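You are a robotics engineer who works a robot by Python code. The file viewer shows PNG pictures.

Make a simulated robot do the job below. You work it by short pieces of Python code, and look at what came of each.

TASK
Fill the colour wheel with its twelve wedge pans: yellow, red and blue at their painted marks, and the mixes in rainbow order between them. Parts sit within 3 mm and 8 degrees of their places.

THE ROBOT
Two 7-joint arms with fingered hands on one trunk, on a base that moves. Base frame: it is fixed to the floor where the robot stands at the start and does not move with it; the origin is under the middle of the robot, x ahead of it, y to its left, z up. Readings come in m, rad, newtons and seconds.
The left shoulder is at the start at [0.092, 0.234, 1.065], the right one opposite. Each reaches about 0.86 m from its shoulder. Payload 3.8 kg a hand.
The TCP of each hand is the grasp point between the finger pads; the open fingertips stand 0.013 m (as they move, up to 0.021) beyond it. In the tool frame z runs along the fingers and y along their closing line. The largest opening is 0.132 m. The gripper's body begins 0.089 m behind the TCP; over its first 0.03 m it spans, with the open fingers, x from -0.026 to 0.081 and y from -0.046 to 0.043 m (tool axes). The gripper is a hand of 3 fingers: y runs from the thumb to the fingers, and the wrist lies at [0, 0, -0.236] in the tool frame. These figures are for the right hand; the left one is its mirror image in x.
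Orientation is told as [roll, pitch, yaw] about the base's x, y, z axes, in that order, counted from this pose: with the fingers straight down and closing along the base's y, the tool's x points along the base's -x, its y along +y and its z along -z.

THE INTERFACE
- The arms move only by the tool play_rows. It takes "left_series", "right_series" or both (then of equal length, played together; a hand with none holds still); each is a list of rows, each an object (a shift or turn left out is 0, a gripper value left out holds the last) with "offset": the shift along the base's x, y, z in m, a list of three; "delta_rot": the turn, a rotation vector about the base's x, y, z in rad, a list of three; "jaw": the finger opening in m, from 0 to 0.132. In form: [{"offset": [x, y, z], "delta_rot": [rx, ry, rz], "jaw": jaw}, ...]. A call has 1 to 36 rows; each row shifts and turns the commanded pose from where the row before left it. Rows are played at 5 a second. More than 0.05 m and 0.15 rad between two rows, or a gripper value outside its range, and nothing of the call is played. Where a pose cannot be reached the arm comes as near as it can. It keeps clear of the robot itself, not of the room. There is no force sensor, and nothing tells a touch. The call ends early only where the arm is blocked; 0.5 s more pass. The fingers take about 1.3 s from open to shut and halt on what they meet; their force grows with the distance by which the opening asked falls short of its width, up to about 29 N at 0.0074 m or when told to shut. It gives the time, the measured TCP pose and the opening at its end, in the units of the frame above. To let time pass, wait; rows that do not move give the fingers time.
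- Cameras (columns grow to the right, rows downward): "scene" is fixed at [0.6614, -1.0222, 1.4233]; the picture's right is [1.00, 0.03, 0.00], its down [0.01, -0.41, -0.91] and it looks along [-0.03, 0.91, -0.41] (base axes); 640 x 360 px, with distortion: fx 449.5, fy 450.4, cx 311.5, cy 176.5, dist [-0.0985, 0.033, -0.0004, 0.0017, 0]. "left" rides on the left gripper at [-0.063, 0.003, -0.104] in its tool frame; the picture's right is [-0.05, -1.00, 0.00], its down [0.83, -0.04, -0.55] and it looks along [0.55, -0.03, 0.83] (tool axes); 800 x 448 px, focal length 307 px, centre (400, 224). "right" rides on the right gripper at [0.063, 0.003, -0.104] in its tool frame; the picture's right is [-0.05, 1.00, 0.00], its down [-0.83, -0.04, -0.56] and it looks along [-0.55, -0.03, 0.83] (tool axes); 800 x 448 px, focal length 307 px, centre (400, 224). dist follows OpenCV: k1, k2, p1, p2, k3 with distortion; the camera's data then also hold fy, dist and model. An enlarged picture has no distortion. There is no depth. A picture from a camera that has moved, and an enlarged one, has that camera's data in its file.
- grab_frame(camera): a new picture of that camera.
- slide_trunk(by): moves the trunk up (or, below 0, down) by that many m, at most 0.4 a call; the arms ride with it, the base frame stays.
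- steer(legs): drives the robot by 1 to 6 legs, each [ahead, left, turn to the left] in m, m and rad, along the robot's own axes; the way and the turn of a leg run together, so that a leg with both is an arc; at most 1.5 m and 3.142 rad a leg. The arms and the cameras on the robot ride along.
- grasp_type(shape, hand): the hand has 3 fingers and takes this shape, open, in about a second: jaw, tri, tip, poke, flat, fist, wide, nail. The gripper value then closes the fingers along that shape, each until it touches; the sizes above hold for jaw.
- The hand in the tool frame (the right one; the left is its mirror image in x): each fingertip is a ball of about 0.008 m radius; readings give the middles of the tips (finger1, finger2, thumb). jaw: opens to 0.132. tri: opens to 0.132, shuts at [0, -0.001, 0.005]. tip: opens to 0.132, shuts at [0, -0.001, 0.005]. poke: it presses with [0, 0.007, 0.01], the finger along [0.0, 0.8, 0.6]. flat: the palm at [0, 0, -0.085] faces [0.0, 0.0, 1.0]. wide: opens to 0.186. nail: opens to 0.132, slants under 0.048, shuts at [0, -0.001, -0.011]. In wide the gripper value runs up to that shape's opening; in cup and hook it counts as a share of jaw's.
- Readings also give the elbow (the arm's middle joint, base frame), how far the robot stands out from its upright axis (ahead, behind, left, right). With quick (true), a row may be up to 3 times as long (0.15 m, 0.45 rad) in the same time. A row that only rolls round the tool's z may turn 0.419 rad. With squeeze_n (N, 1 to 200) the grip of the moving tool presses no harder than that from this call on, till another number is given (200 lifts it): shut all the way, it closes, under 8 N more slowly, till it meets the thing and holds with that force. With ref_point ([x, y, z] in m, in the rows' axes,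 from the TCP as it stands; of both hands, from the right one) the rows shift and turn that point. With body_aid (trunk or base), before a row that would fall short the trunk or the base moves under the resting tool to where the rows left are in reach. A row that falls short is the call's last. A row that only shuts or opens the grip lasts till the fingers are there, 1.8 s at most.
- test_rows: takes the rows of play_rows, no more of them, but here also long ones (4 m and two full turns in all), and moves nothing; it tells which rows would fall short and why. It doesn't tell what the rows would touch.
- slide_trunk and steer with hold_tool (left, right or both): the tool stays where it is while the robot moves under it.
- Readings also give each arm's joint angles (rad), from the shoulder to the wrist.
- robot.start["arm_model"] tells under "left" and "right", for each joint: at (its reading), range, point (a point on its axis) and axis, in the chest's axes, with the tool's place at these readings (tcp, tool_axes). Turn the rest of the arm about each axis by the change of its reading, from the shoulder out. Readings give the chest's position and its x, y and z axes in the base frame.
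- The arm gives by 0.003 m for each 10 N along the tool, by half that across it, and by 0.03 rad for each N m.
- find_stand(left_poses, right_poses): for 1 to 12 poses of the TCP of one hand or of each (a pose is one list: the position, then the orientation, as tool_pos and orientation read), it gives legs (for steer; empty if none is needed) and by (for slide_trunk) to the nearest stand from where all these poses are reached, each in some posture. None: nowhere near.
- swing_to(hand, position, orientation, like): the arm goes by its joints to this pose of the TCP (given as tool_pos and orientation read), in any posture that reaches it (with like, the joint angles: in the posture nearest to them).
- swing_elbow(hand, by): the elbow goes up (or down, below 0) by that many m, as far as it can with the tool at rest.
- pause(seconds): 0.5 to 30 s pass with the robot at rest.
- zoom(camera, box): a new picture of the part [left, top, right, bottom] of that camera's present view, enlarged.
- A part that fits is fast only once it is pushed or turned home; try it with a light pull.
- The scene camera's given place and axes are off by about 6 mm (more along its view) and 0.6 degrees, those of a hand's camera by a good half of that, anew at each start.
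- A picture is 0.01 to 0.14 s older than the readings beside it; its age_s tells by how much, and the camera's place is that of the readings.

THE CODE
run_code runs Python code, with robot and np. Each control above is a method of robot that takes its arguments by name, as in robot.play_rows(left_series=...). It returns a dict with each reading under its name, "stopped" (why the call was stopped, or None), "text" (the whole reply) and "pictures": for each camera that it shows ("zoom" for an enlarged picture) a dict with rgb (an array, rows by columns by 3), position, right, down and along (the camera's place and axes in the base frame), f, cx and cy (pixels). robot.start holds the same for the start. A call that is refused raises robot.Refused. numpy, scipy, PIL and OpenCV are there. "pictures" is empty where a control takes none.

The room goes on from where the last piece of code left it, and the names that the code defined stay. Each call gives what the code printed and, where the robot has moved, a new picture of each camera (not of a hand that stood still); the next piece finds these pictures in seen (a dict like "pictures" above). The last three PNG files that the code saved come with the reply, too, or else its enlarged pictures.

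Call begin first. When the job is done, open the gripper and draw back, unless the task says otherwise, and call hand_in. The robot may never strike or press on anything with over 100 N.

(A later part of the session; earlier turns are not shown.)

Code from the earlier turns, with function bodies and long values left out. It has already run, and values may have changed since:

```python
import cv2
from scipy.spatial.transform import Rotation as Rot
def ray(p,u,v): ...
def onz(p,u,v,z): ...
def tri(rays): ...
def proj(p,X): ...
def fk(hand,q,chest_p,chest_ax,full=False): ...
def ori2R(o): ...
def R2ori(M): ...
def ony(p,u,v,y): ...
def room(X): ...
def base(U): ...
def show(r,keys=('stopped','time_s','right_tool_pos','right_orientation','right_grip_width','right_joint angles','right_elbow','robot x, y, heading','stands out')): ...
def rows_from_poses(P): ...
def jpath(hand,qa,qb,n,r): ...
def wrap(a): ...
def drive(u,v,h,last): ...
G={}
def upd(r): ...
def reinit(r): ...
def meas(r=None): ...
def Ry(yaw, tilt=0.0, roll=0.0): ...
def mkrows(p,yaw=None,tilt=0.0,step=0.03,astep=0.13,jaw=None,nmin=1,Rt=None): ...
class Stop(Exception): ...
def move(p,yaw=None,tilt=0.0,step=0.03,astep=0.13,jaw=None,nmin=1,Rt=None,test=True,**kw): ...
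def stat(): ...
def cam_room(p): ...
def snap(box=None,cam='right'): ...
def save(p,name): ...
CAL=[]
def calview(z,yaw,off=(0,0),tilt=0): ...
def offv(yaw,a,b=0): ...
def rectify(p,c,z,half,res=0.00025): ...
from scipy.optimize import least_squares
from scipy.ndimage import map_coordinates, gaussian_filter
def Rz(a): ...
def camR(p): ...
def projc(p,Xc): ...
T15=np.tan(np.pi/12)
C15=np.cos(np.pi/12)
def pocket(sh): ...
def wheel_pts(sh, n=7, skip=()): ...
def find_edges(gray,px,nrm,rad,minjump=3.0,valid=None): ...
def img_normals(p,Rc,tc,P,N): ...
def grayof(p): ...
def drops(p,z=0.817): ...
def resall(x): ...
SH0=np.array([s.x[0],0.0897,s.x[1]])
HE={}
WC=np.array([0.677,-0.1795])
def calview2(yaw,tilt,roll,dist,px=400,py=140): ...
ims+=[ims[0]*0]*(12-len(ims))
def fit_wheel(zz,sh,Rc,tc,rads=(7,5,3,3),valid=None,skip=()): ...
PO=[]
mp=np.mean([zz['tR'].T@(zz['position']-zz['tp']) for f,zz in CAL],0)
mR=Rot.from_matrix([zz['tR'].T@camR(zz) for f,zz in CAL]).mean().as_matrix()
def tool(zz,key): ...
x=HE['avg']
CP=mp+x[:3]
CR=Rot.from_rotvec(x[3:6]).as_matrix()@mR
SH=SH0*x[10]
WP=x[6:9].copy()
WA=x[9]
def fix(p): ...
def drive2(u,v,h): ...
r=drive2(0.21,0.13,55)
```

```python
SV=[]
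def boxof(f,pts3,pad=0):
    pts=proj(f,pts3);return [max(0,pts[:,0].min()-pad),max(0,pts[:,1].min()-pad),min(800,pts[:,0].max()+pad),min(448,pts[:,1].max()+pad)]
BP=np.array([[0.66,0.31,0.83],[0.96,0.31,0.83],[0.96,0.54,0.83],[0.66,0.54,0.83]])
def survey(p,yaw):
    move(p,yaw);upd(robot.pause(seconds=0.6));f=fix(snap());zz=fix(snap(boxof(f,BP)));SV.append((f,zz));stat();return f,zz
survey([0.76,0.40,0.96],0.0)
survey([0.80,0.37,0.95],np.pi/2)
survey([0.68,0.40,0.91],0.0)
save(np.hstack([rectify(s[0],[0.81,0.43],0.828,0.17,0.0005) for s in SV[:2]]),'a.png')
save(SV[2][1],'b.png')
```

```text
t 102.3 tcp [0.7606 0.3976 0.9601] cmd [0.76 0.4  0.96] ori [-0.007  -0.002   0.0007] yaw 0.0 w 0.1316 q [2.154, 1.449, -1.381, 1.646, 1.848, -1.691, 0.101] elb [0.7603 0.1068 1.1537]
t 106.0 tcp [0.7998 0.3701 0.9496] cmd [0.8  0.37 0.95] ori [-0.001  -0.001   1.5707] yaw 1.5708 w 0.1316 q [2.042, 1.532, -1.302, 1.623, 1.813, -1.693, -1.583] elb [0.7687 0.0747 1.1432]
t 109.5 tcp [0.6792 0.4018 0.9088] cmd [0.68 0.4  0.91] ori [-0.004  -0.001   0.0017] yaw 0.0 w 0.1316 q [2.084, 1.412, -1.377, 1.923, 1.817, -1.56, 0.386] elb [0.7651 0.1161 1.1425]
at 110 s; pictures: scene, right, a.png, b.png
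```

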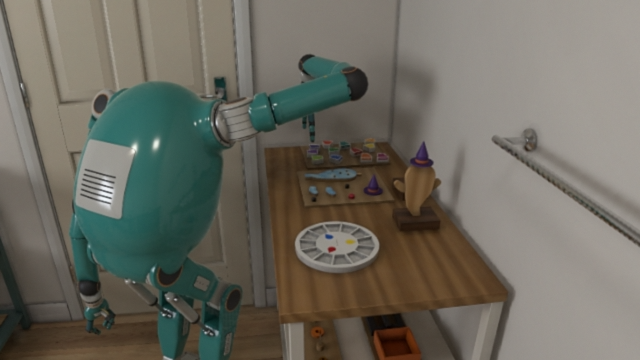

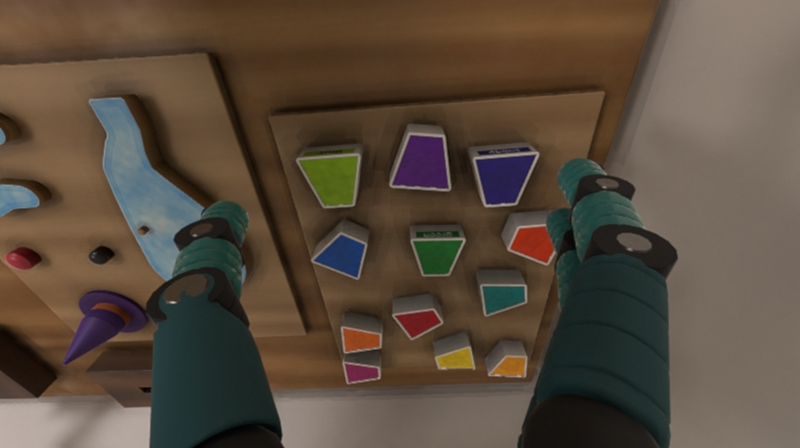

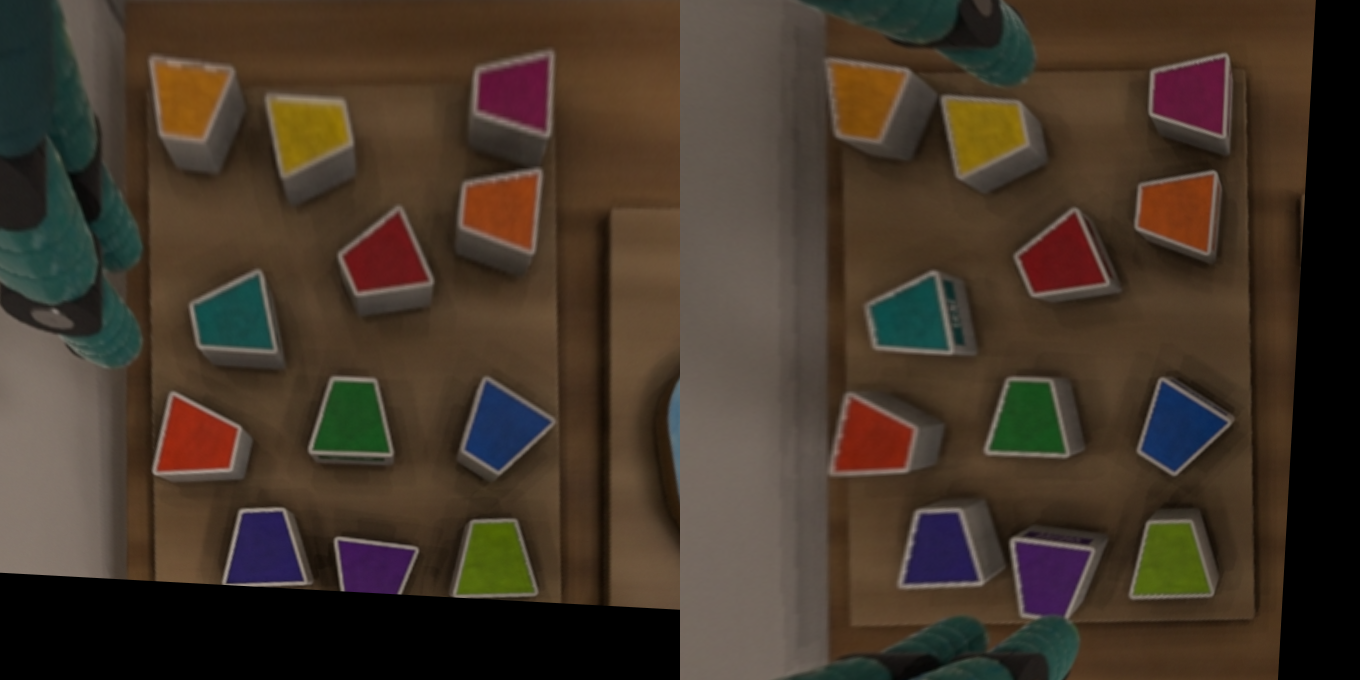

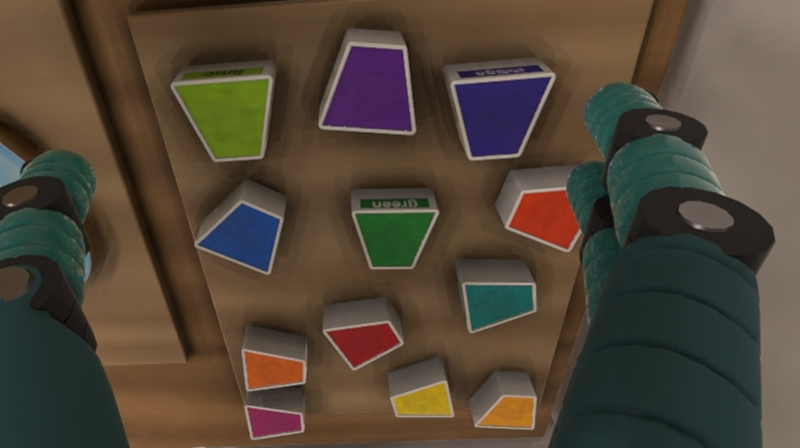

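```python
def pix2room(i,j,c=(0.81,0.43),half=0.17,res=0.0005): 
    n=2*half/res; return np.array([c[0]-(j-n/2)*res,c[1]-(i-n/2)*res])
# corners in the second rectified view: narrow a, narrow b, wide b, wide a
C0={'amber':[(156,134),(206,141),(228,68),(146,59)],'yellow':[(276,178),(349,142),(342,100),(262,96)],
'magenta':[(471,72),(470,118),(547,138),(548,54)],'orange':[(459,183),(455,228),(532,253),(539,171)],
'red':[(335,260),(352,298),(433,287),(396,209)],'teal':[(186,306),(196,350),(271,352),(256,271)],
'verm':[(238,430),(228,473),(151,474),(168,393)],'green':[(329,377),(374,378),(388,456),(306,454)],
'blue':[(457,452),(493,475),(551,421),(482,379)],'indigo':[(238,509),(283,508),(302,586),(219,587)],
'violet':[(340,614),(385,618),(413,547),(332,537)],'lime':[(470,520),(516,520),(533,596),(451,598)]}
# amber and yellow: put the narrow side first
C0['yellow']=[(349,142),(342,100),(262,96),(276,178)]
PAN={}
for k,c in C0.items():
    P=np.array([pix2room(*a) for a in c]);a=P[:2].mean(0);b=P[2:].mean(0)
    PAN[k]=np.r_[(a+b)/2,np.arctan2(*(b-a)[::-1])]
    print(k,PAN[k][:2],np.degrees(PAN[k][2]).round(1),[round(np.linalg.norm(x)*1000,1) for x in(b-a,P[0]-P[1],P[2]-P[3])])
save(snap([285,120,470,225]),'a.png');save(snap([325,300,470,385]),'b.png')
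```

```text
amber [0.9298 0.508 ] -4.6 [np.float64(37.1), np.float64(25.2), np.float64(41.2)]
yellow [0.9155 0.4464] 101.8 [np.float64(39.1), np.float64(21.3), np.float64(41.6)]
magenta [0.9323 0.3455] -90.7 [np.float64(38.5), np.float64(23.0), np.float64(42.0)]
orange [0.8756 0.3519] -94.7 [np.float64(39.4), np.float64(22.6), np.float64(41.1)]
red [0.8483 0.4105] -66.4 [np.float64(38.7), np.float64(20.8), np.float64(43.2)]
teal [0.8201 0.4864] -77.2 [np.float64(37.2), np.float64(22.6), np.float64(41.2)]
verm [0.7588 0.5019] 76.2 [np.float64(37.8), np.float64(22.1), np.float64(41.4)]
green [0.7719 0.4254] 176.7 [np.float64(38.8), np.float64(22.5), np.float64(41.0)]
blue [0.7641 0.3521] -33.2 [np.float64(37.9), np.float64(21.4), np.float64(40.4)]
indigo [0.7063 0.4698] 180.0 [np.float64(39.0), np.float64(22.5), np.float64(41.5)]
violet [0.6905 0.4163] -7.7 [np.float64(37.3), np.float64(22.6), np.float64(40.8)]
lime [0.7007 0.3538] 179.3 [np.float64(38.5), np.float64(23.0), np.float64(41.0)]
at 110 s; pictures: a.png, b.png
```

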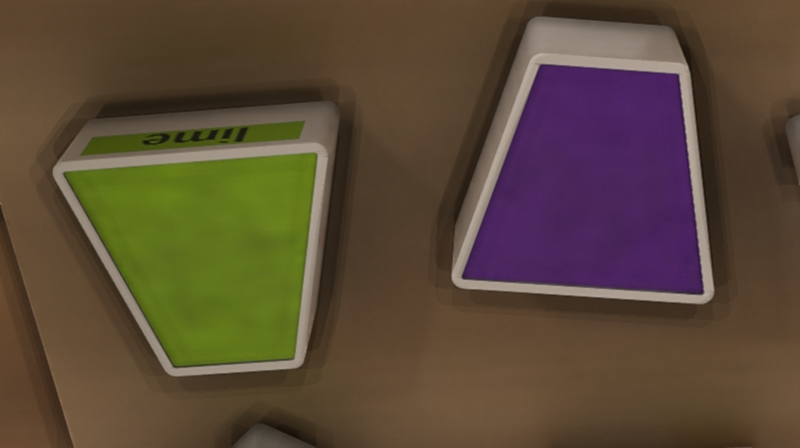

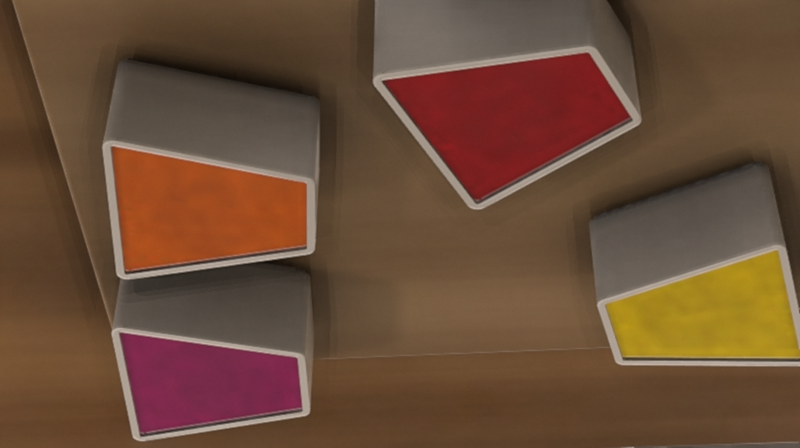

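```python
PAN['amber'][2]=np.radians(45)  # fixed below
P=np.array([pix2room(*a) for a in [(206,141),(228,68),(146,59),(156,134)]])
def trap(L,wm,off=0.0):
    # outline about the middle; +x points to the wide end; wm = half width at the middle
    l=L/2-off;w=wm-off/C15
    return np.array([[-l,-(w-l*T15),0],[l,-(w+l*T15),0],[l,w+l*T15,0],[-l,w-l*T15,0]])
def pan_pts(ps,n=9):
    P=[];N=[];E=[]
    for j,(off,sg) in enumerate([(0,-1),(ps[2],1)]):
        c=trap(ps[0],ps[1],off)
        for e in range(4):
            a,b=c[e],c[(e+1)%4];d=(b-a)/np.linalg.norm(b-a);nn=np.array([-d[1],d[0],0])*sg
            for s in np.linspace(0.12,0.88,n): P.append(a+(b-a)*s);N.append(nn);E.append(j*4+e)
    return np.array(P),np.array(N),np.array(E)
def panbox(f,pose,z=0.828,m=0.004):
    c=trap(0.038+2*m,0.0162+m)@Rz(pose[2]).T+[pose[0],pose[1],z]
    b=boxof(f,np.vstack([c,c-[0,0,0.024]]));cx,cy=(b[0]+b[2])/2,(b[1]+b[3])/2
    w=max(b[2]-b[0],(b[3]-b[1])*800/448,134);h=w*448/800
    x0=np.clip(cx-w/2,0,800-w);y0=np.clip(cy-h/2,0,448-h)
    return [x0,y0,x0+w,y0+h]
PV=[]
def panviews():
    f=fix(snap());d={}
    for k,pose in PAN.items():
        c=proj(f,[pose[0],pose[1],0.828])[0]
        if 20<c[1]<430 and 20<c[0]<780: d[k]=fix(snap(panbox(f,pose)))
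    PV.append((f,d));return f,d
panviews()
move([0.84,0.42,0.92],0.0);upd(robot.pause(seconds=0.6));f,d=panviews();stat()
move([0.80,0.40,0.94],np.pi/2);upd(robot.pause(seconds=0.6));panviews();stat()
save(rectify(PV[1][0],[0.81,0.43],0.828,0.17,0.0004),'a.png')
```

```text
t 111.8 tcp [0.8384 0.4201 0.9176] cmd [0.84 0.42 0.92] ori [-0.003   0.      0.0017] yaw 0.0 w 0.1316 q [2.044, 1.353, -1.393, 1.325, 1.77, -1.634, -0.157] elb [0.7649 0.131  1.1328]
t 115.4 tcp [0.8003 0.4012 0.9384] cmd [0.8  0.4  0.94] ori [-0.002  -0.001   1.5667] yaw 1.5708 w 0.1316 q [2.053, 1.44, -1.335, 1.538, 1.792, -1.669, -1.581] elb [0.7668 0.1077 1.1363]
at 115 s; pictures: scene, right, a.png
```

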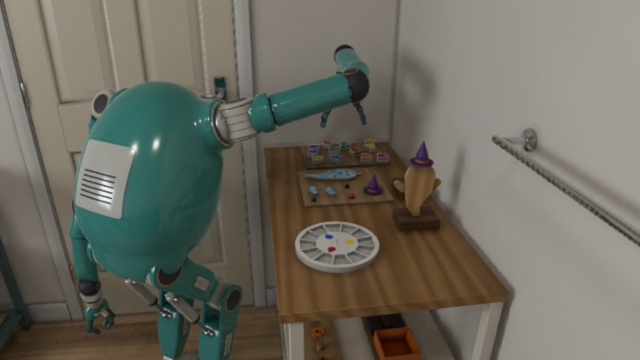

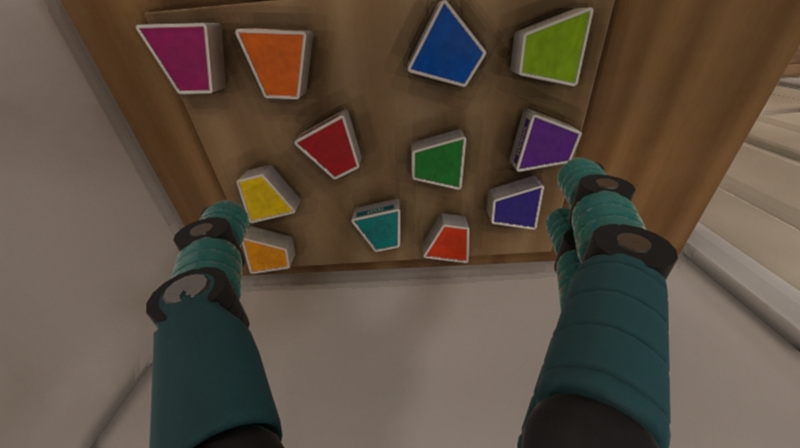

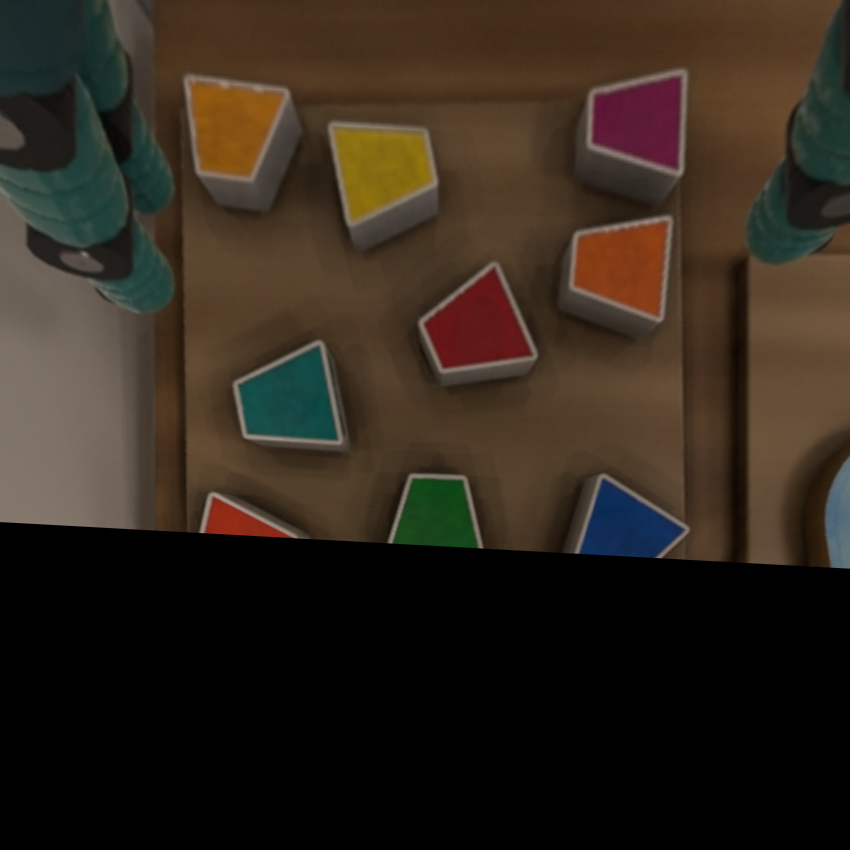

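```python
PAN['amber'][2]=np.radians(-4.6)
def mingray(p): return gaussian_filter(p['rgb'].astype(float).min(2),0.7)
def fingermask(p):
    hsv=cv2.cvtColor(cv2.GaussianBlur(p['rgb'],(0,0),1.5),cv2.COLOR_RGB2HSV)
    return ((hsv[...,0]>70)&(hsv[...,0]<100)&(hsv[...,1]>80))
def find_strong(gray,px,nrm,rad,minjump=4.0):
    t=np.arange(-rad,rad+0.01,0.25);tan=np.stack([-nrm[:,1],nrm[:,0]],1);prof=0
    for o in(-2,-1,0,1,2):
        xy=px[:,None,:]+t[None,:,None]*nrm[:,None,:]+o*tan[:,None,:]
        prof=prof+map_coordinates(gray,[xy[...,1],xy[...,0]],order=1,mode='nearest')/5
    g=-(prof[:,6:]-prof[:,:-6]);tt=t[3:-3];H,Wd=gray.shape
    j=g.argmax(1);m=g.max(1);idx=np.arange(len(tt))[None,:]
    w=np.clip(g-0.5*m[:,None],0,None)*(np.abs(idx-j[:,None])<=8)
    out=(w*tt).sum(1)/np.maximum(w.sum(1),1e-9)
    ok=(m>minjump)&(j>1)&(j<len(tt)-2)&(px[:,0]>4)&(px[:,0]<Wd-5)&(px[:,1]>4)&(px[:,1]<H-5)
    return px+out[:,None]*nrm,ok
def pan_cam(p,pose,z):
    C=camR(p);return C.T@Rz(pose[2]),C.T@(np.array([pose[0],pose[1],z])-p['position'])
def fit_pan(p,pose,z,ps,rads=(22,12,6,4)):
    g=mingray(p);P,N,E=pan_pts(ps);pose=np.array(pose,float)
    for rad in rads:
        Rc,tc=pan_cam(p,pose,z);a,n=img_normals(p,Rc,tc,P,N);e,ok=find_strong(g,a,n,rad)
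        if rad>8: ok&=E>=4
        if ok.sum()<12: return pose,e,n,ok,9.9
        def res(x):
            Rc,tc=pan_cam(p,x,z);return ((projc(p,P[ok]@Rc.T+tc)-e[ok])*n[ok]).sum(1)
        s=least_squares(res,pose,loss='cauchy',f_scale=max(0.7,rad/5),x_scale=[.001,.001,.03]);pose=s.x
    return pose,e,n,ok,np.median(np.abs(s.fun))
PS=np.array([0.038,0.0162,0.0013]);PZ=0.828
OBS=[]
for vi,(f,d) in enumerate(PV):
    for k,p in d.items():
        pose,e,n,ok,m=fit_pan(p,PAN[k],PZ,PS)
        print(vi,k,pose[:2],np.degrees(pose[2]).round(1),ok.sum(),round(m,2))
        if ok.sum()>55 and m<1.5: OBS.append((vi,k,p,e,n,ok))
```

```text
0 amber [0.9286 0.5089] -7.7 72 0.91
0 yellow [0.9146 0.447 ] 101.3 67 1.48
0 magenta [0.933  0.3465] -92.3 71 1.2
0 orange [0.8751 0.3532] -95.2 60 1.59
0 red [0.8495 0.4118] -66.5 63 1.63
0 teal [0.8204 0.487 ] -78.8 63 1.5
0 verm [0.7592 0.5025] 77.3 53 1.19
0 green [0.7718 0.4266] 177.9 59 1.11
0 blue [0.7642 0.3528] -32.3 53 0.53
0 indigo [0.7065 0.4708] 181.8 44 0.37
0 violet [0.6895 0.4166] -7.3 54 1.55
0 lime [0.7011 0.3554] 181.3 47 0.48
1 amber [0.9281 0.5083] -7.7 61 1.71
1 yellow [0.9143 0.4463] 101.0 62 1.72
1 magenta [0.9324 0.3459] -92.3 63 1.8
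1 orange [0.8747 0.3529] -95.2 63 1.71
1 red [0.8491 0.4112] -66.5 56 1.61
1 teal [0.82   0.4864] -78.8 43 0.83
1 green [0.7716 0.426 ] 177.9 23 0.22
2 amber [0.9291 0.5081] -7.9 64 1.56
2 yellow [0.915  0.4462] 101.2 63 1.83
2 magenta [0.933  0.3458] -92.7 45 0.99
2 orange [0.8753 0.3529] -95.2 44 0.28
2 red [0.8498 0.4111] -66.6 63 1.86
2 teal [0.8209 0.4864] -78.9 62 1.47
2 verm [0.7599 0.5023] 77.3 59 1.36
2 green [0.7721 0.4259] 177.8 53 1.03
2 blue [0.7647 0.3522] -32.3 45 0.5
2 indigo [0.7069 0.4703] 181.7 63 1.79
2 violet [0.69   0.4162] -7.3 53 0.84
2 lime [0.7013 0.355 ] 181.5 47 0.97
at 115 s; pictures: none, as the robot has not moved
```

```python
names=list(PAN)
for it in range(3):
    OBS=[]
    for vi,(f,d) in enumerate(PV):
        for k,p in d.items():
            pose,e,n,ok,m=fit_pan(p,PAN[k],PZ,PS,rads=(22,12,6,6))
            if ok.sum()>40 and not(vi==1 and k=='green'): OBS.append((vi,k,p,e,n,ok));PAN[k]=pose
    def rj(x):
        P,N,E=pan_pts(x[:3]);o=[]
        for vi,k,p,e,n,ok in OBS:
            i=names.index(k);Rc,tc=pan_cam(p,x[4+3*i:7+3*i],x[3]);y=x[40+6*vi:46+6*vi]
            X=Rot.from_rotvec(y[:3]).apply(P[ok]@Rc.T+tc)+y[3:]
            o.append(((projc(p,X)-e[ok])*n[ok]).sum(1))
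        y=x[40:].reshape(-1,6)/np.r_[[0.001]*3,[0.0004]*3]
        return np.concatenate(o+[y.ravel()*0.4])
    s=least_squares(rj,np.r_[PS,PZ,np.concatenate([PAN[k] for k in names]),np.zeros(18)],loss='soft_l1',f_scale=0.5,x_scale=np.r_[[.001]*4,[.001,.001,.03]*12,([.003]*3+[.001]*3)*3],max_nfev=25)
    PS=s.x[:3];PZ=s.x[3]
    for i,k in enumerate(names): PAN[k]=s.x[4+3*i:7+3*i]
    print(PS*1000,PZ,np.median(np.abs(s.fun)),len(OBS),s.x[40:]*1000)
print(trap(*PS[:2])*1000)
def draw(p,polys,cols=None,scale=1):
    im=p['rgb'].copy()
    if scale!=1: im=cv2.resize(im,None,fx=scale,fy=scale,interpolation=cv2.INTER_CUBIC)
    for i,Q in enumerate(polys):
        px=(proj(p,Q)+0.5)*scale-0.5
        cv2.polylines(im,[np.round(px*16).astype(np.int32)],True,(cols[i] if cols else (255,0,255)),1,cv2.LINE_AA,4)
    return im
def panpoly(pose,z,off=0): return trap(PS[0],PS[1],off)@Rz(pose[2]).T+[pose[0],pose[1],z]
ims=[]
for vi,k in[(0,'orange'),(0,'teal'),(2,'yellow'),(0,'green')]:
    p=PV[vi][1][k];pose=fit_pan(p,PAN[k],PZ,PS)[0];ims.append(draw(p,[panpoly(pose,PZ),panpoly(pose,PZ-0.024)],[(255,0,255),(0,255,255)]))
save(np.vstack([np.hstack(ims[:2]),np.hstack(ims[2:])]),'a.png')
```

```text
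[38.9185 16.655   1.6164] 0.8277167163868219 0.10646447872877893 30 [-0.3429  0.1279 -0.8779  0.4838  0.089  -0.0744 -0.3708  0.9158  0.4025
 -0.2642 -0.2776 -0.2913 -1.1527 -0.2813  0.565  -0.3965 -0.2126  0.0908]
[38.9377 16.6609  1.6233] 0.827706614763885 0.10915101526405897 30 [-0.351   0.1596 -0.8282  0.4994  0.0876 -0.0777 -0.4185  1.0541  0.4431
 -0.2817 -0.2877 -0.2837 -1.1906 -0.2368  0.6049 -0.4085 -0.2019  0.0892]
[38.9376 16.6609  1.6233] 0.8277071027219692 0.10843291497083753 30 [-0.3494  0.1613 -0.828   0.4989  0.0879 -0.0779 -0.4188  1.0512  0.443
 -0.2809 -0.2878 -0.2837 -1.1921 -0.2377  0.6046 -0.4084 -0.2025  0.0893]
[[-19.4688 -11.4443   0.    ]
 [ 19.4688 -21.8776   0.    ]
 [ 19.4688  21.8776   0.    ]
 [-19.4688  11.4443   0.    ]]
at 115 s; pictures: a.png
```

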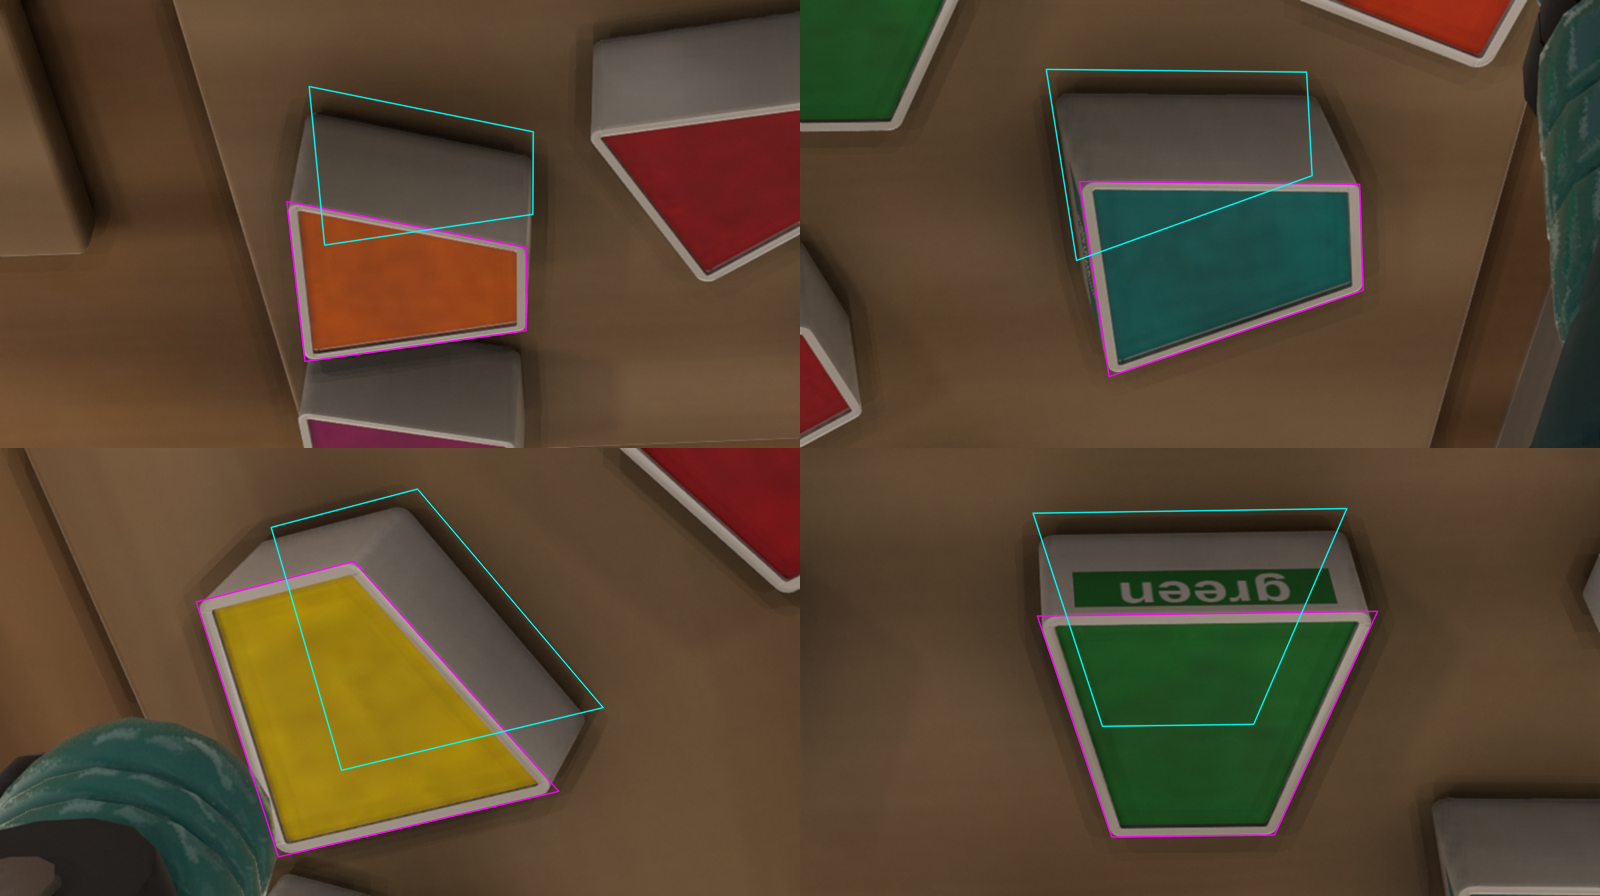

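```python
save(snap([340,135,400,170],'scene'),'a.png')
# board corners from several views
for z in(0.800,0.803,0.806,0.809):
    print(z,[onz(p,*a,z)[:2] for p,a in[(PV[0][0],(270,115)),(PV[0][0],(604,92))]])
def strip(zs):
    out=[]
    for z in zs:
        a=rectify(SV[0][0],[0.92,0.34],z,0.04,0.0002);b=rectify(SV[1][0],[0.92,0.34],z,0.04,0.0002);c=rectify(PV[1][0],[0.92,0.34],z,0.04,0.0002)
        out.append(np.stack([a.mean(2),b.mean(2),c.mean(2)],2).astype(float)*2)
    return np.clip(np.hstack(out),0,255).astype(np.uint8)
save(strip([0.801,0.804,0.807,0.810]),'b.png')
zz=fix(CAL[15][1]);c=pocket(SH)
polys=[];cols=[]
for k in(0,1,11):
    for dz,col in[(0,(255,0,255)),(0.010,(0,255,0)),(0.015,(0,255,255))]:
        polys.append(c@Rz(WA+k*np.pi/6).T+WP-[0,0,dz]);cols.append(col)
ang=np.linspace(0,2*np.pi,90)
for dz in(0,0.02): polys.append(np.stack([0.1038*np.cos(ang),0.1038*np.sin(ang),0*ang-dz],1)+WP);cols.append((255,255,0))
save(draw(zz,polys,cols,2),'c.png')
```

```text
0.8 [array([0.6606, 0.3133]), array([0.658 , 0.5381])]
0.803 [array([0.6599, 0.3146]), array([0.6574, 0.5363])]
0.806 [array([0.6592, 0.3158]), array([0.6567, 0.5345])]
0.809 [array([0.6585, 0.3171]), array([0.656 , 0.5326])]
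at 115 s; pictures: a.png, b.png, c.png
```

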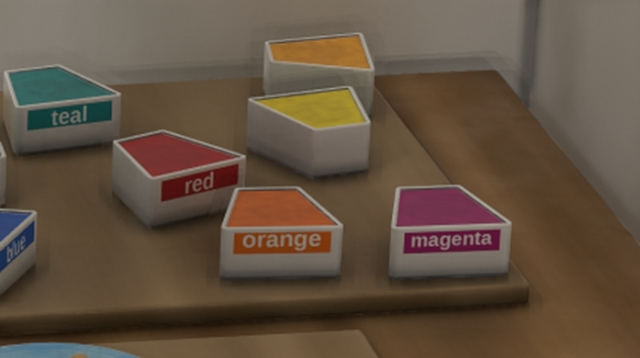

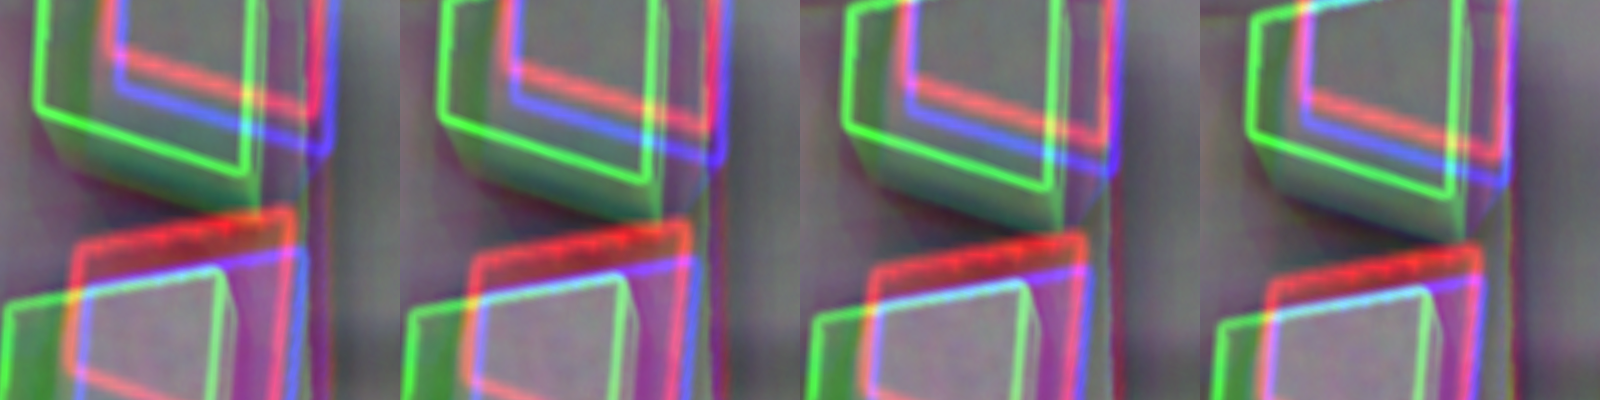

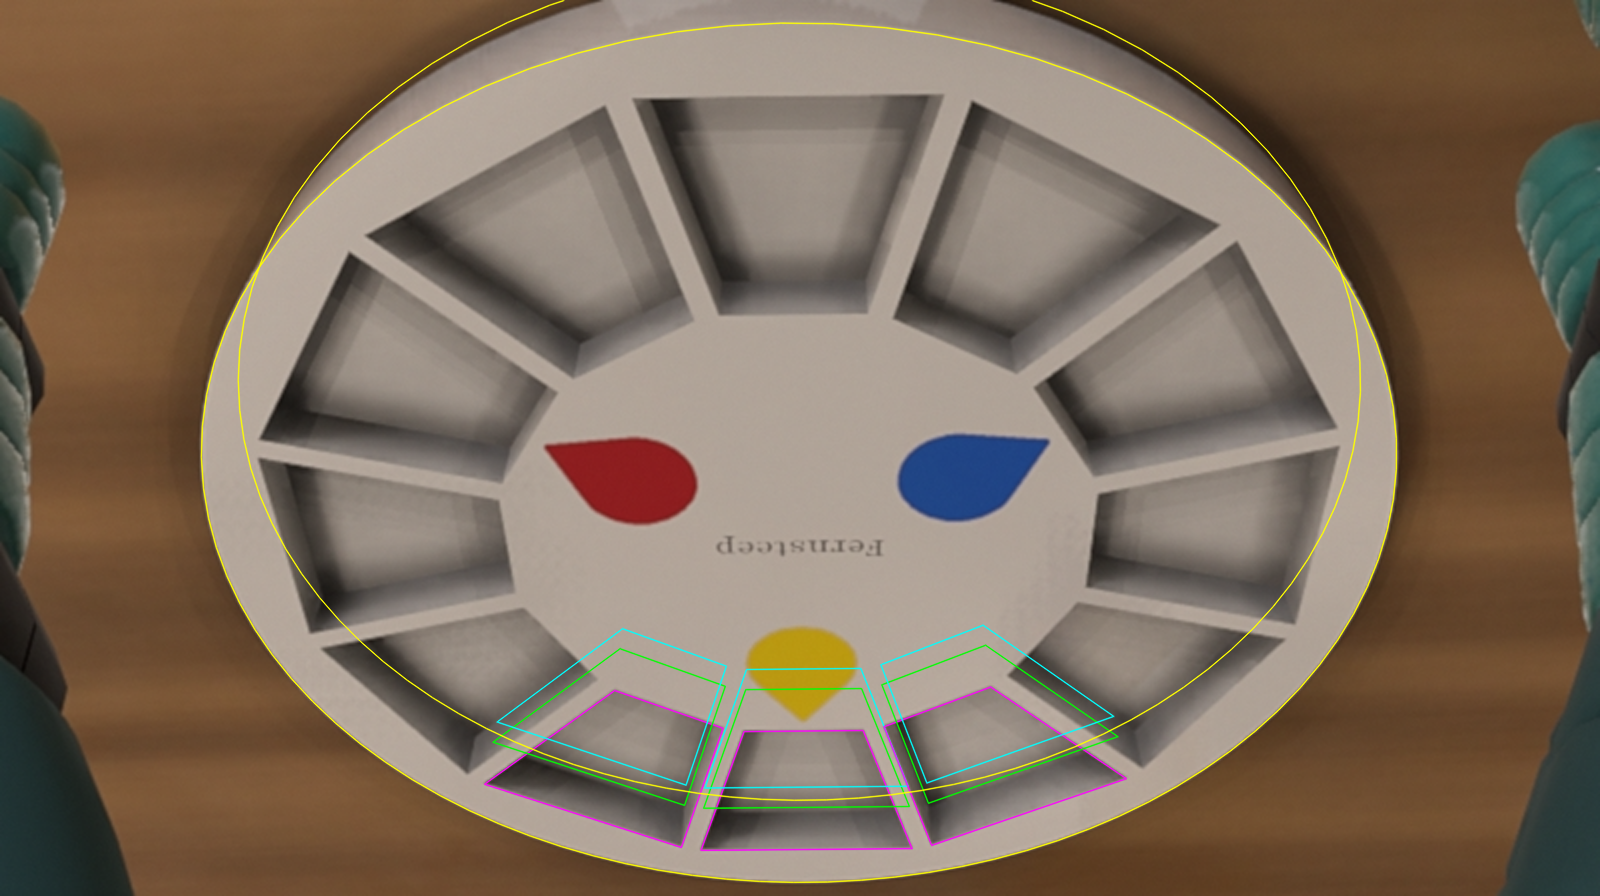

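```python
move([0.88,0.30,0.95],1.2);upd(robot.pause(seconds=0.5));A1=fix(snap());
A1z=fix(snap(boxof(A1,np.array([[0.98,0.54,0.78],[1.06,0.54,0.78],[1.06,0.62,0.92],[0.98,0.62,0.92]]),10)))
move([0.72,0.43,0.95],0.3);upd(robot.pause(seconds=0.5));A2=fix(snap());
A2z=fix(snap(boxof(A2,np.array([[0.98,0.54,0.78],[1.06,0.54,0.78],[1.06,0.62,0.92],[0.98,0.62,0.92]]),10)))
def brighten(a,g=1.8): return np.clip(a.astype(float)*g,0,255).astype(np.uint8)
save(brighten(np.vstack([np.hstack([A1['rgb'],A2['rgb']]),np.hstack([A1z['rgb'],A2z['rgb']])]),1.5),'a.png')
```

```text
at 120 s; pictures: scene, right, a.png
```

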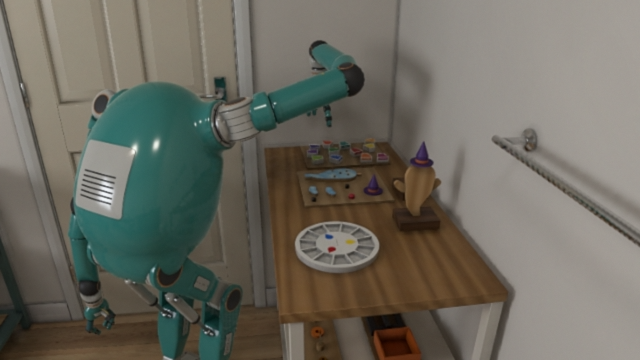

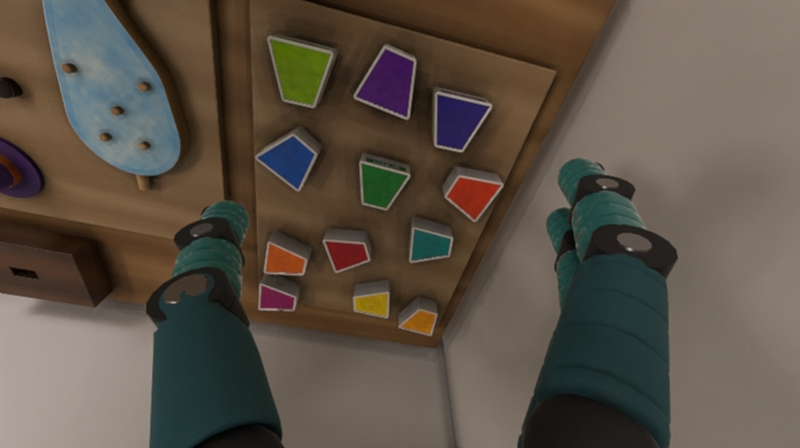

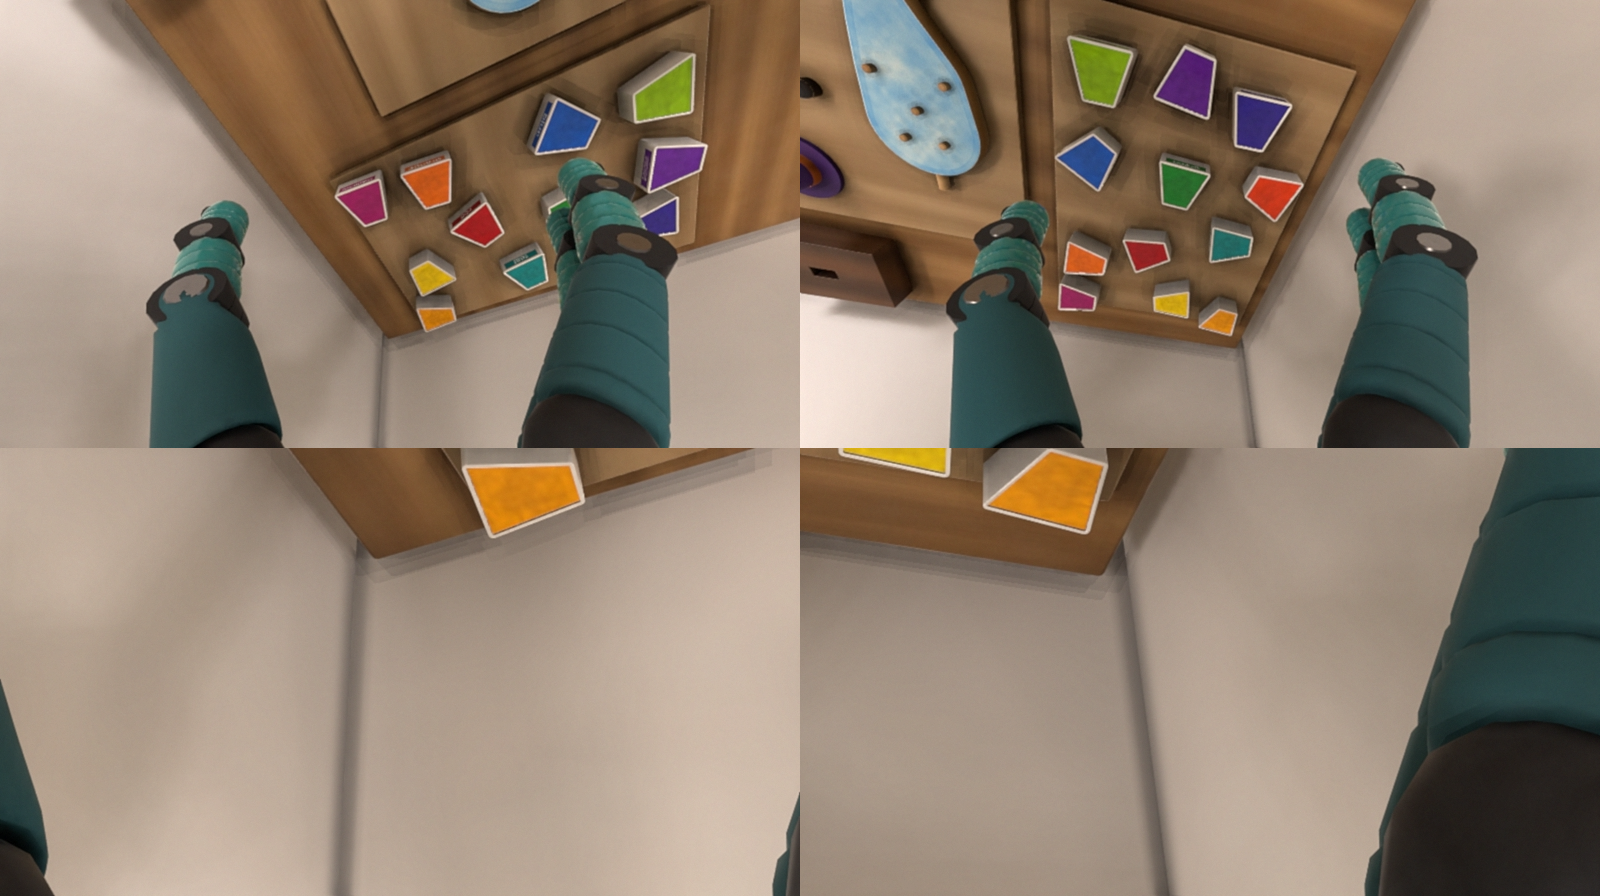

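```python
def vline(obs):
    A=[];b=[]
    for p,px in obs:
        o,d=ray(p,*px);n=np.array([-d[1],d[0]]);n/=np.linalg.norm(n);A.append(n);b.append(n@o[:2])
    return np.linalg.lstsq(np.array(A),np.array(b),rcond=None)[0]
print('corner',vline([(A1z,(357,130)),(A1z,(343,430)),(A2z,(326,130)),(A2z,(362,430))]))
print('table corner',tri([ray(A1z,376,111),ray(A2z,303,128)]))
print('table left edge',onz(A2,613,0,0.7995),onz(A1,799,218,0.7995))
print('board corner',tri([ray(A1,710,7),ray(PV[0][0],270,115)]),tri([ray(A2,556,70),ray(PV[0][0],604,92)]))
print('door',room([0.2527,0.6343,0]),room([-0.4485,0.5171,0]))
move([0.70,0.33,0.97],-np.pi/2+0.15+0.0)
for sh in['tri','tip','nail','jaw']:
    r=robot.grasp_type(shape=sh,hand='right');r=upd(robot.play_rows(right_series=[{'jaw':0.05},{},{}]));print(sh,r['right_grip_width'],r['right_fingertips'])
    G[sh]=snap()['rgb']
save(np.vstack([np.hstack([G['tri'],G['tip']]),np.hstack([G['nail'],G['jaw']])]),'a.png')
SC=snap([270,40,380,140],'scene');save(SC,'b.png')
```

```text
corner [1.0309 0.5718]
table corner (array([1.0127, 0.5539, 0.8021]), [np.float64(0.0004584944306234731), np.float64(0.0004584944306234686)])
table left edge [0.6085 0.5515 0.7995] [0.5547 0.5546 0.7995]
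board corner (array([0.6588, 0.3165, 0.8076]), [np.float64(6.305562012000858e-05), np.float64(6.305562012007593e-05)]) (array([0.6564, 0.5324, 0.8084]), [np.float64(0.0005926128859516589), np.float64(0.000592612885951973)])
door [0.3478 0.5876 0.    ] [-0.3631  0.5803  0.    ]
tri 0.0484 [[0.0119, 0.0318, 0.0051], [-0.0118, 0.0327, 0.005], [0.0002, -0.0336, 0.0043]]
tip 0.0491 [[0.0115, 0.0322, 0.0045], [-0.0111, 0.0322, 0.005], [-0.0002, -0.0341, 0.0041]]
nail 0.0502 [[0.0115, 0.0319, -0.0097], [-0.0124, 0.0323, -0.0086], [-0.0001, -0.0346, -0.0097]]
jaw 0.0488 [[0.0115, 0.0334, 0.0054], [-0.0121, 0.033, 0.0046], [0.0002, -0.0337, 0.0036]]
at 136 s; pictures: scene, right, a.png, b.png
```

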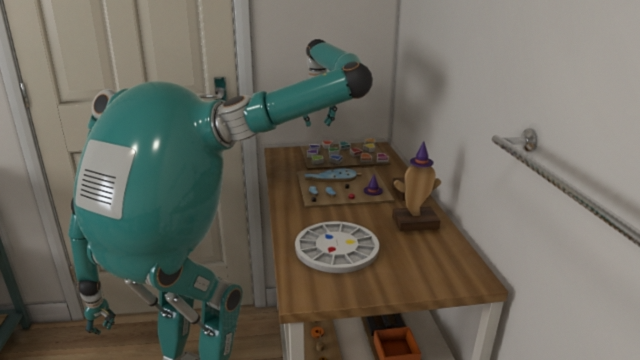

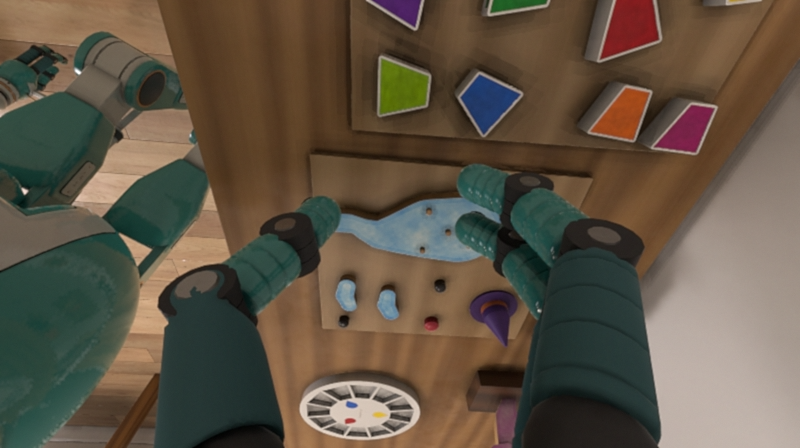

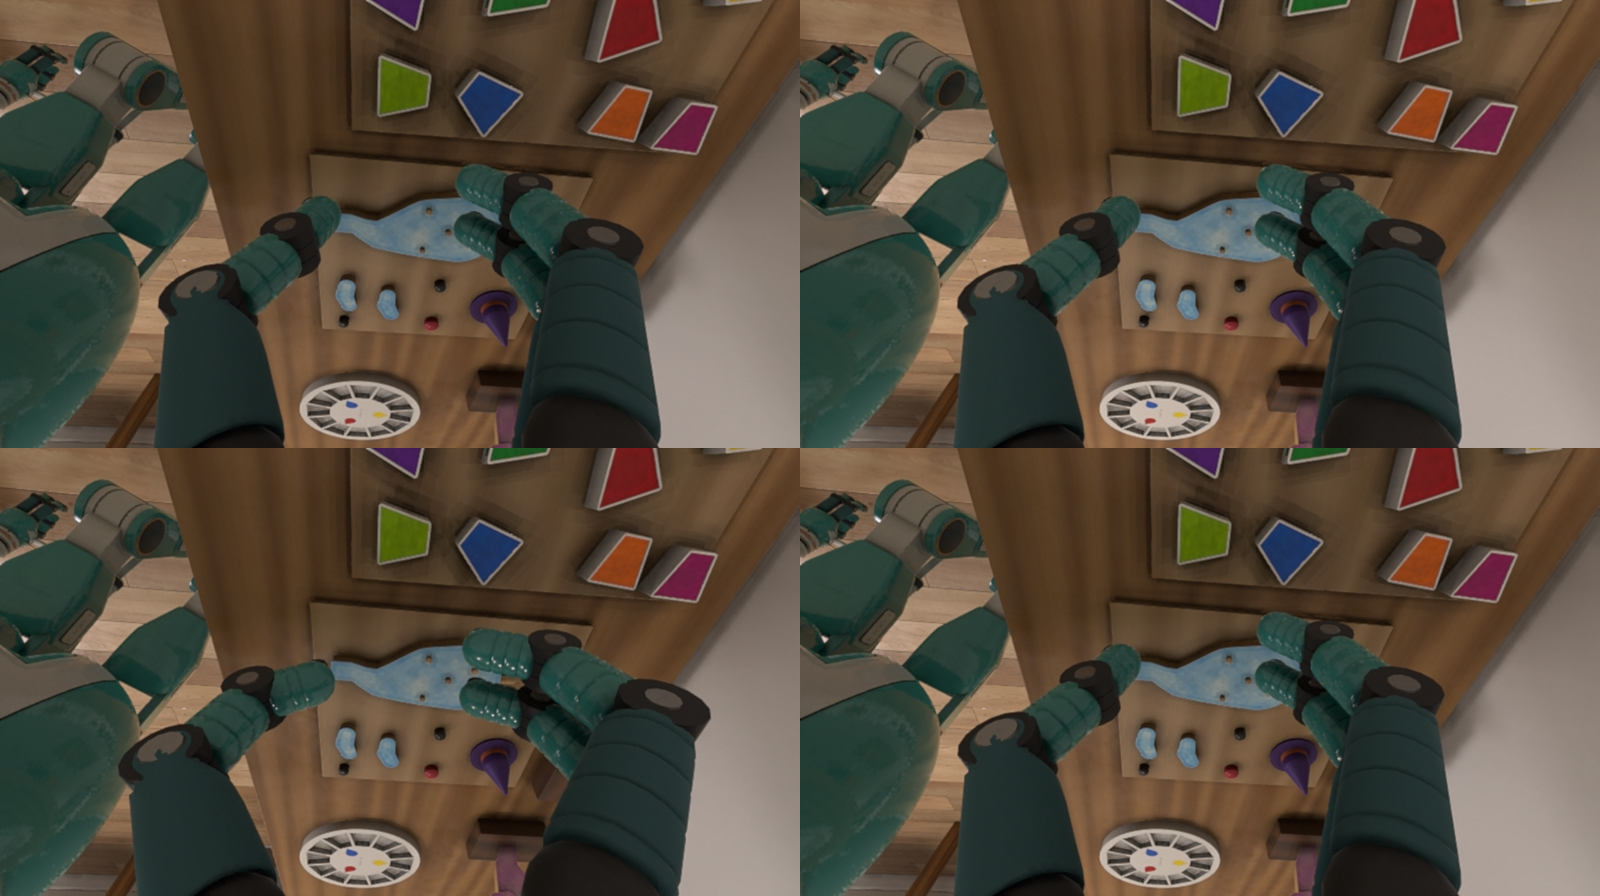

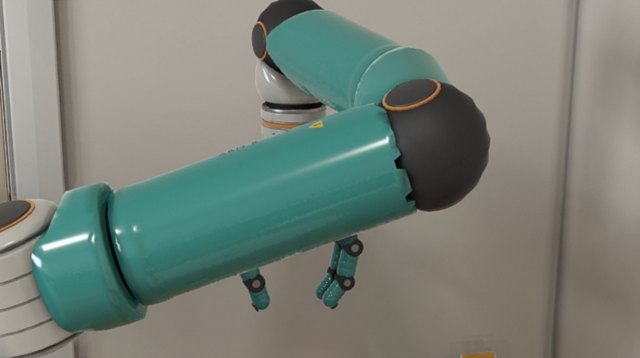

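```python
def toolcam(p):
    q={k:p[k] for k in('rgb','f','cx','cy')};q['position']=CP;q['right'],q['down'],q['along']=CR.T;return q
f=snap();tc_=toolcam(f)
def onx(p,u,v,x):
    o,d=ray(p,u,v);return o+d*(x-o[0])/d[0]
for n,a,x in[('f knuckle',(643,250),0.02),('f dip',(553,187),0.018),('f base',(661,440),0.015),('t knuckle',(158,305),0.008),('t dip',(261,232),0.007),('t base',(155,445),0.003)]: print(n,onx(tc_,*a,x))
zz=toolcam(snap([280,140,580,300]));polys=[]
for c in[[0.012,0.0327,0.005],[-0.012,0.0327,0.005],[0,-0.0337,0.004]]:
    c=np.array(c);d=c-CP;d/=np.linalg.norm(d);a=np.cross(d,[0,1,0]);a/=np.linalg.norm(a);b=np.cross(d,a)
    polys.append(c+0.008*(np.outer(np.cos(ang),a)+np.outer(np.sin(ang),b)))
zz['rgb']=brighten(zz['rgb']);save(draw(zz,polys,None,2),'a.png')
def pdist(pt,poly):
    return -cv2.pointPolygonTest((poly[:,:2]*1000).astype(np.float32),(float(pt[0]*1000),float(pt[1]*1000)),True)
def tipclear(k,rev,others,op=0.05):
    pose=PAN[k];a=pose[2]+(np.pi if rev else 0);ax=np.array([np.cos(a),np.sin(a)]);la=np.array([-ax[1],ax[0]])
    out={}
    for e in(0,0.005):
      for t in[pose[:2]+ax*(op/2+0.008+e)+la*0.012,pose[:2]+ax*(op/2+0.008+e)-la*0.012,pose[:2]-ax*(op/2+0.009+e)]:
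        for o in others:
            if o!=k:
                d=pdist(t,panpoly(PAN[o],0))-8
                if d<8: out[o]=round(min(d,out.get(o,99)),1)
    return out
for k in names: print(k,PAN[k][:2],np.degrees(PAN[k][2]).round(1),tipclear(k,False,names),'| rev',tipclear(k,True,names))
```

```text
f knuckle [ 0.02    0.0594 -0.0511]
f dip [ 0.018  0.054 -0.014]
f base [ 0.015   0.04   -0.0882]
t knuckle [ 0.008  -0.0649 -0.051 ]
t dip [ 0.007  -0.0498 -0.0167]
t base [ 0.003  -0.047  -0.0825]
amber [0.9289 0.5083] -7.8 {} | rev {}
yellow [0.9146 0.4465] 101.2 {'amber': 0.2} | rev {'amber': 6.1}
magenta [0.9329 0.3457] -92.3 {} | rev {}
orange [0.8751 0.3524] -95.2 {'red': 2.2} | rev {'red': -2.7}
red [0.8496 0.411 ] -66.6 {'orange': 1.0} | rev {'orange': -5.6}
teal [0.8205 0.4863] -78.9 {} | rev {}
verm [0.7594 0.5025] 77.5 {'green': 7.9} | rev {'indigo': 5.8}
green [0.7715 0.426 ] 177.9 {} | rev {}
blue [0.7643 0.3521] -32.3 {'lime': 5.1} | rev {'lime': -2.1}
indigo [0.7061 0.4703] 181.9 {'verm': 5.8} | rev {'verm': -5.6, 'green': 5.8}
violet [0.6896 0.4162] -7.3 {} | rev {}
lime [0.7006 0.3549] 181.4 {'blue': -4.5} | rev {'blue': 0.2}
at 136 s; pictures: a.png
```

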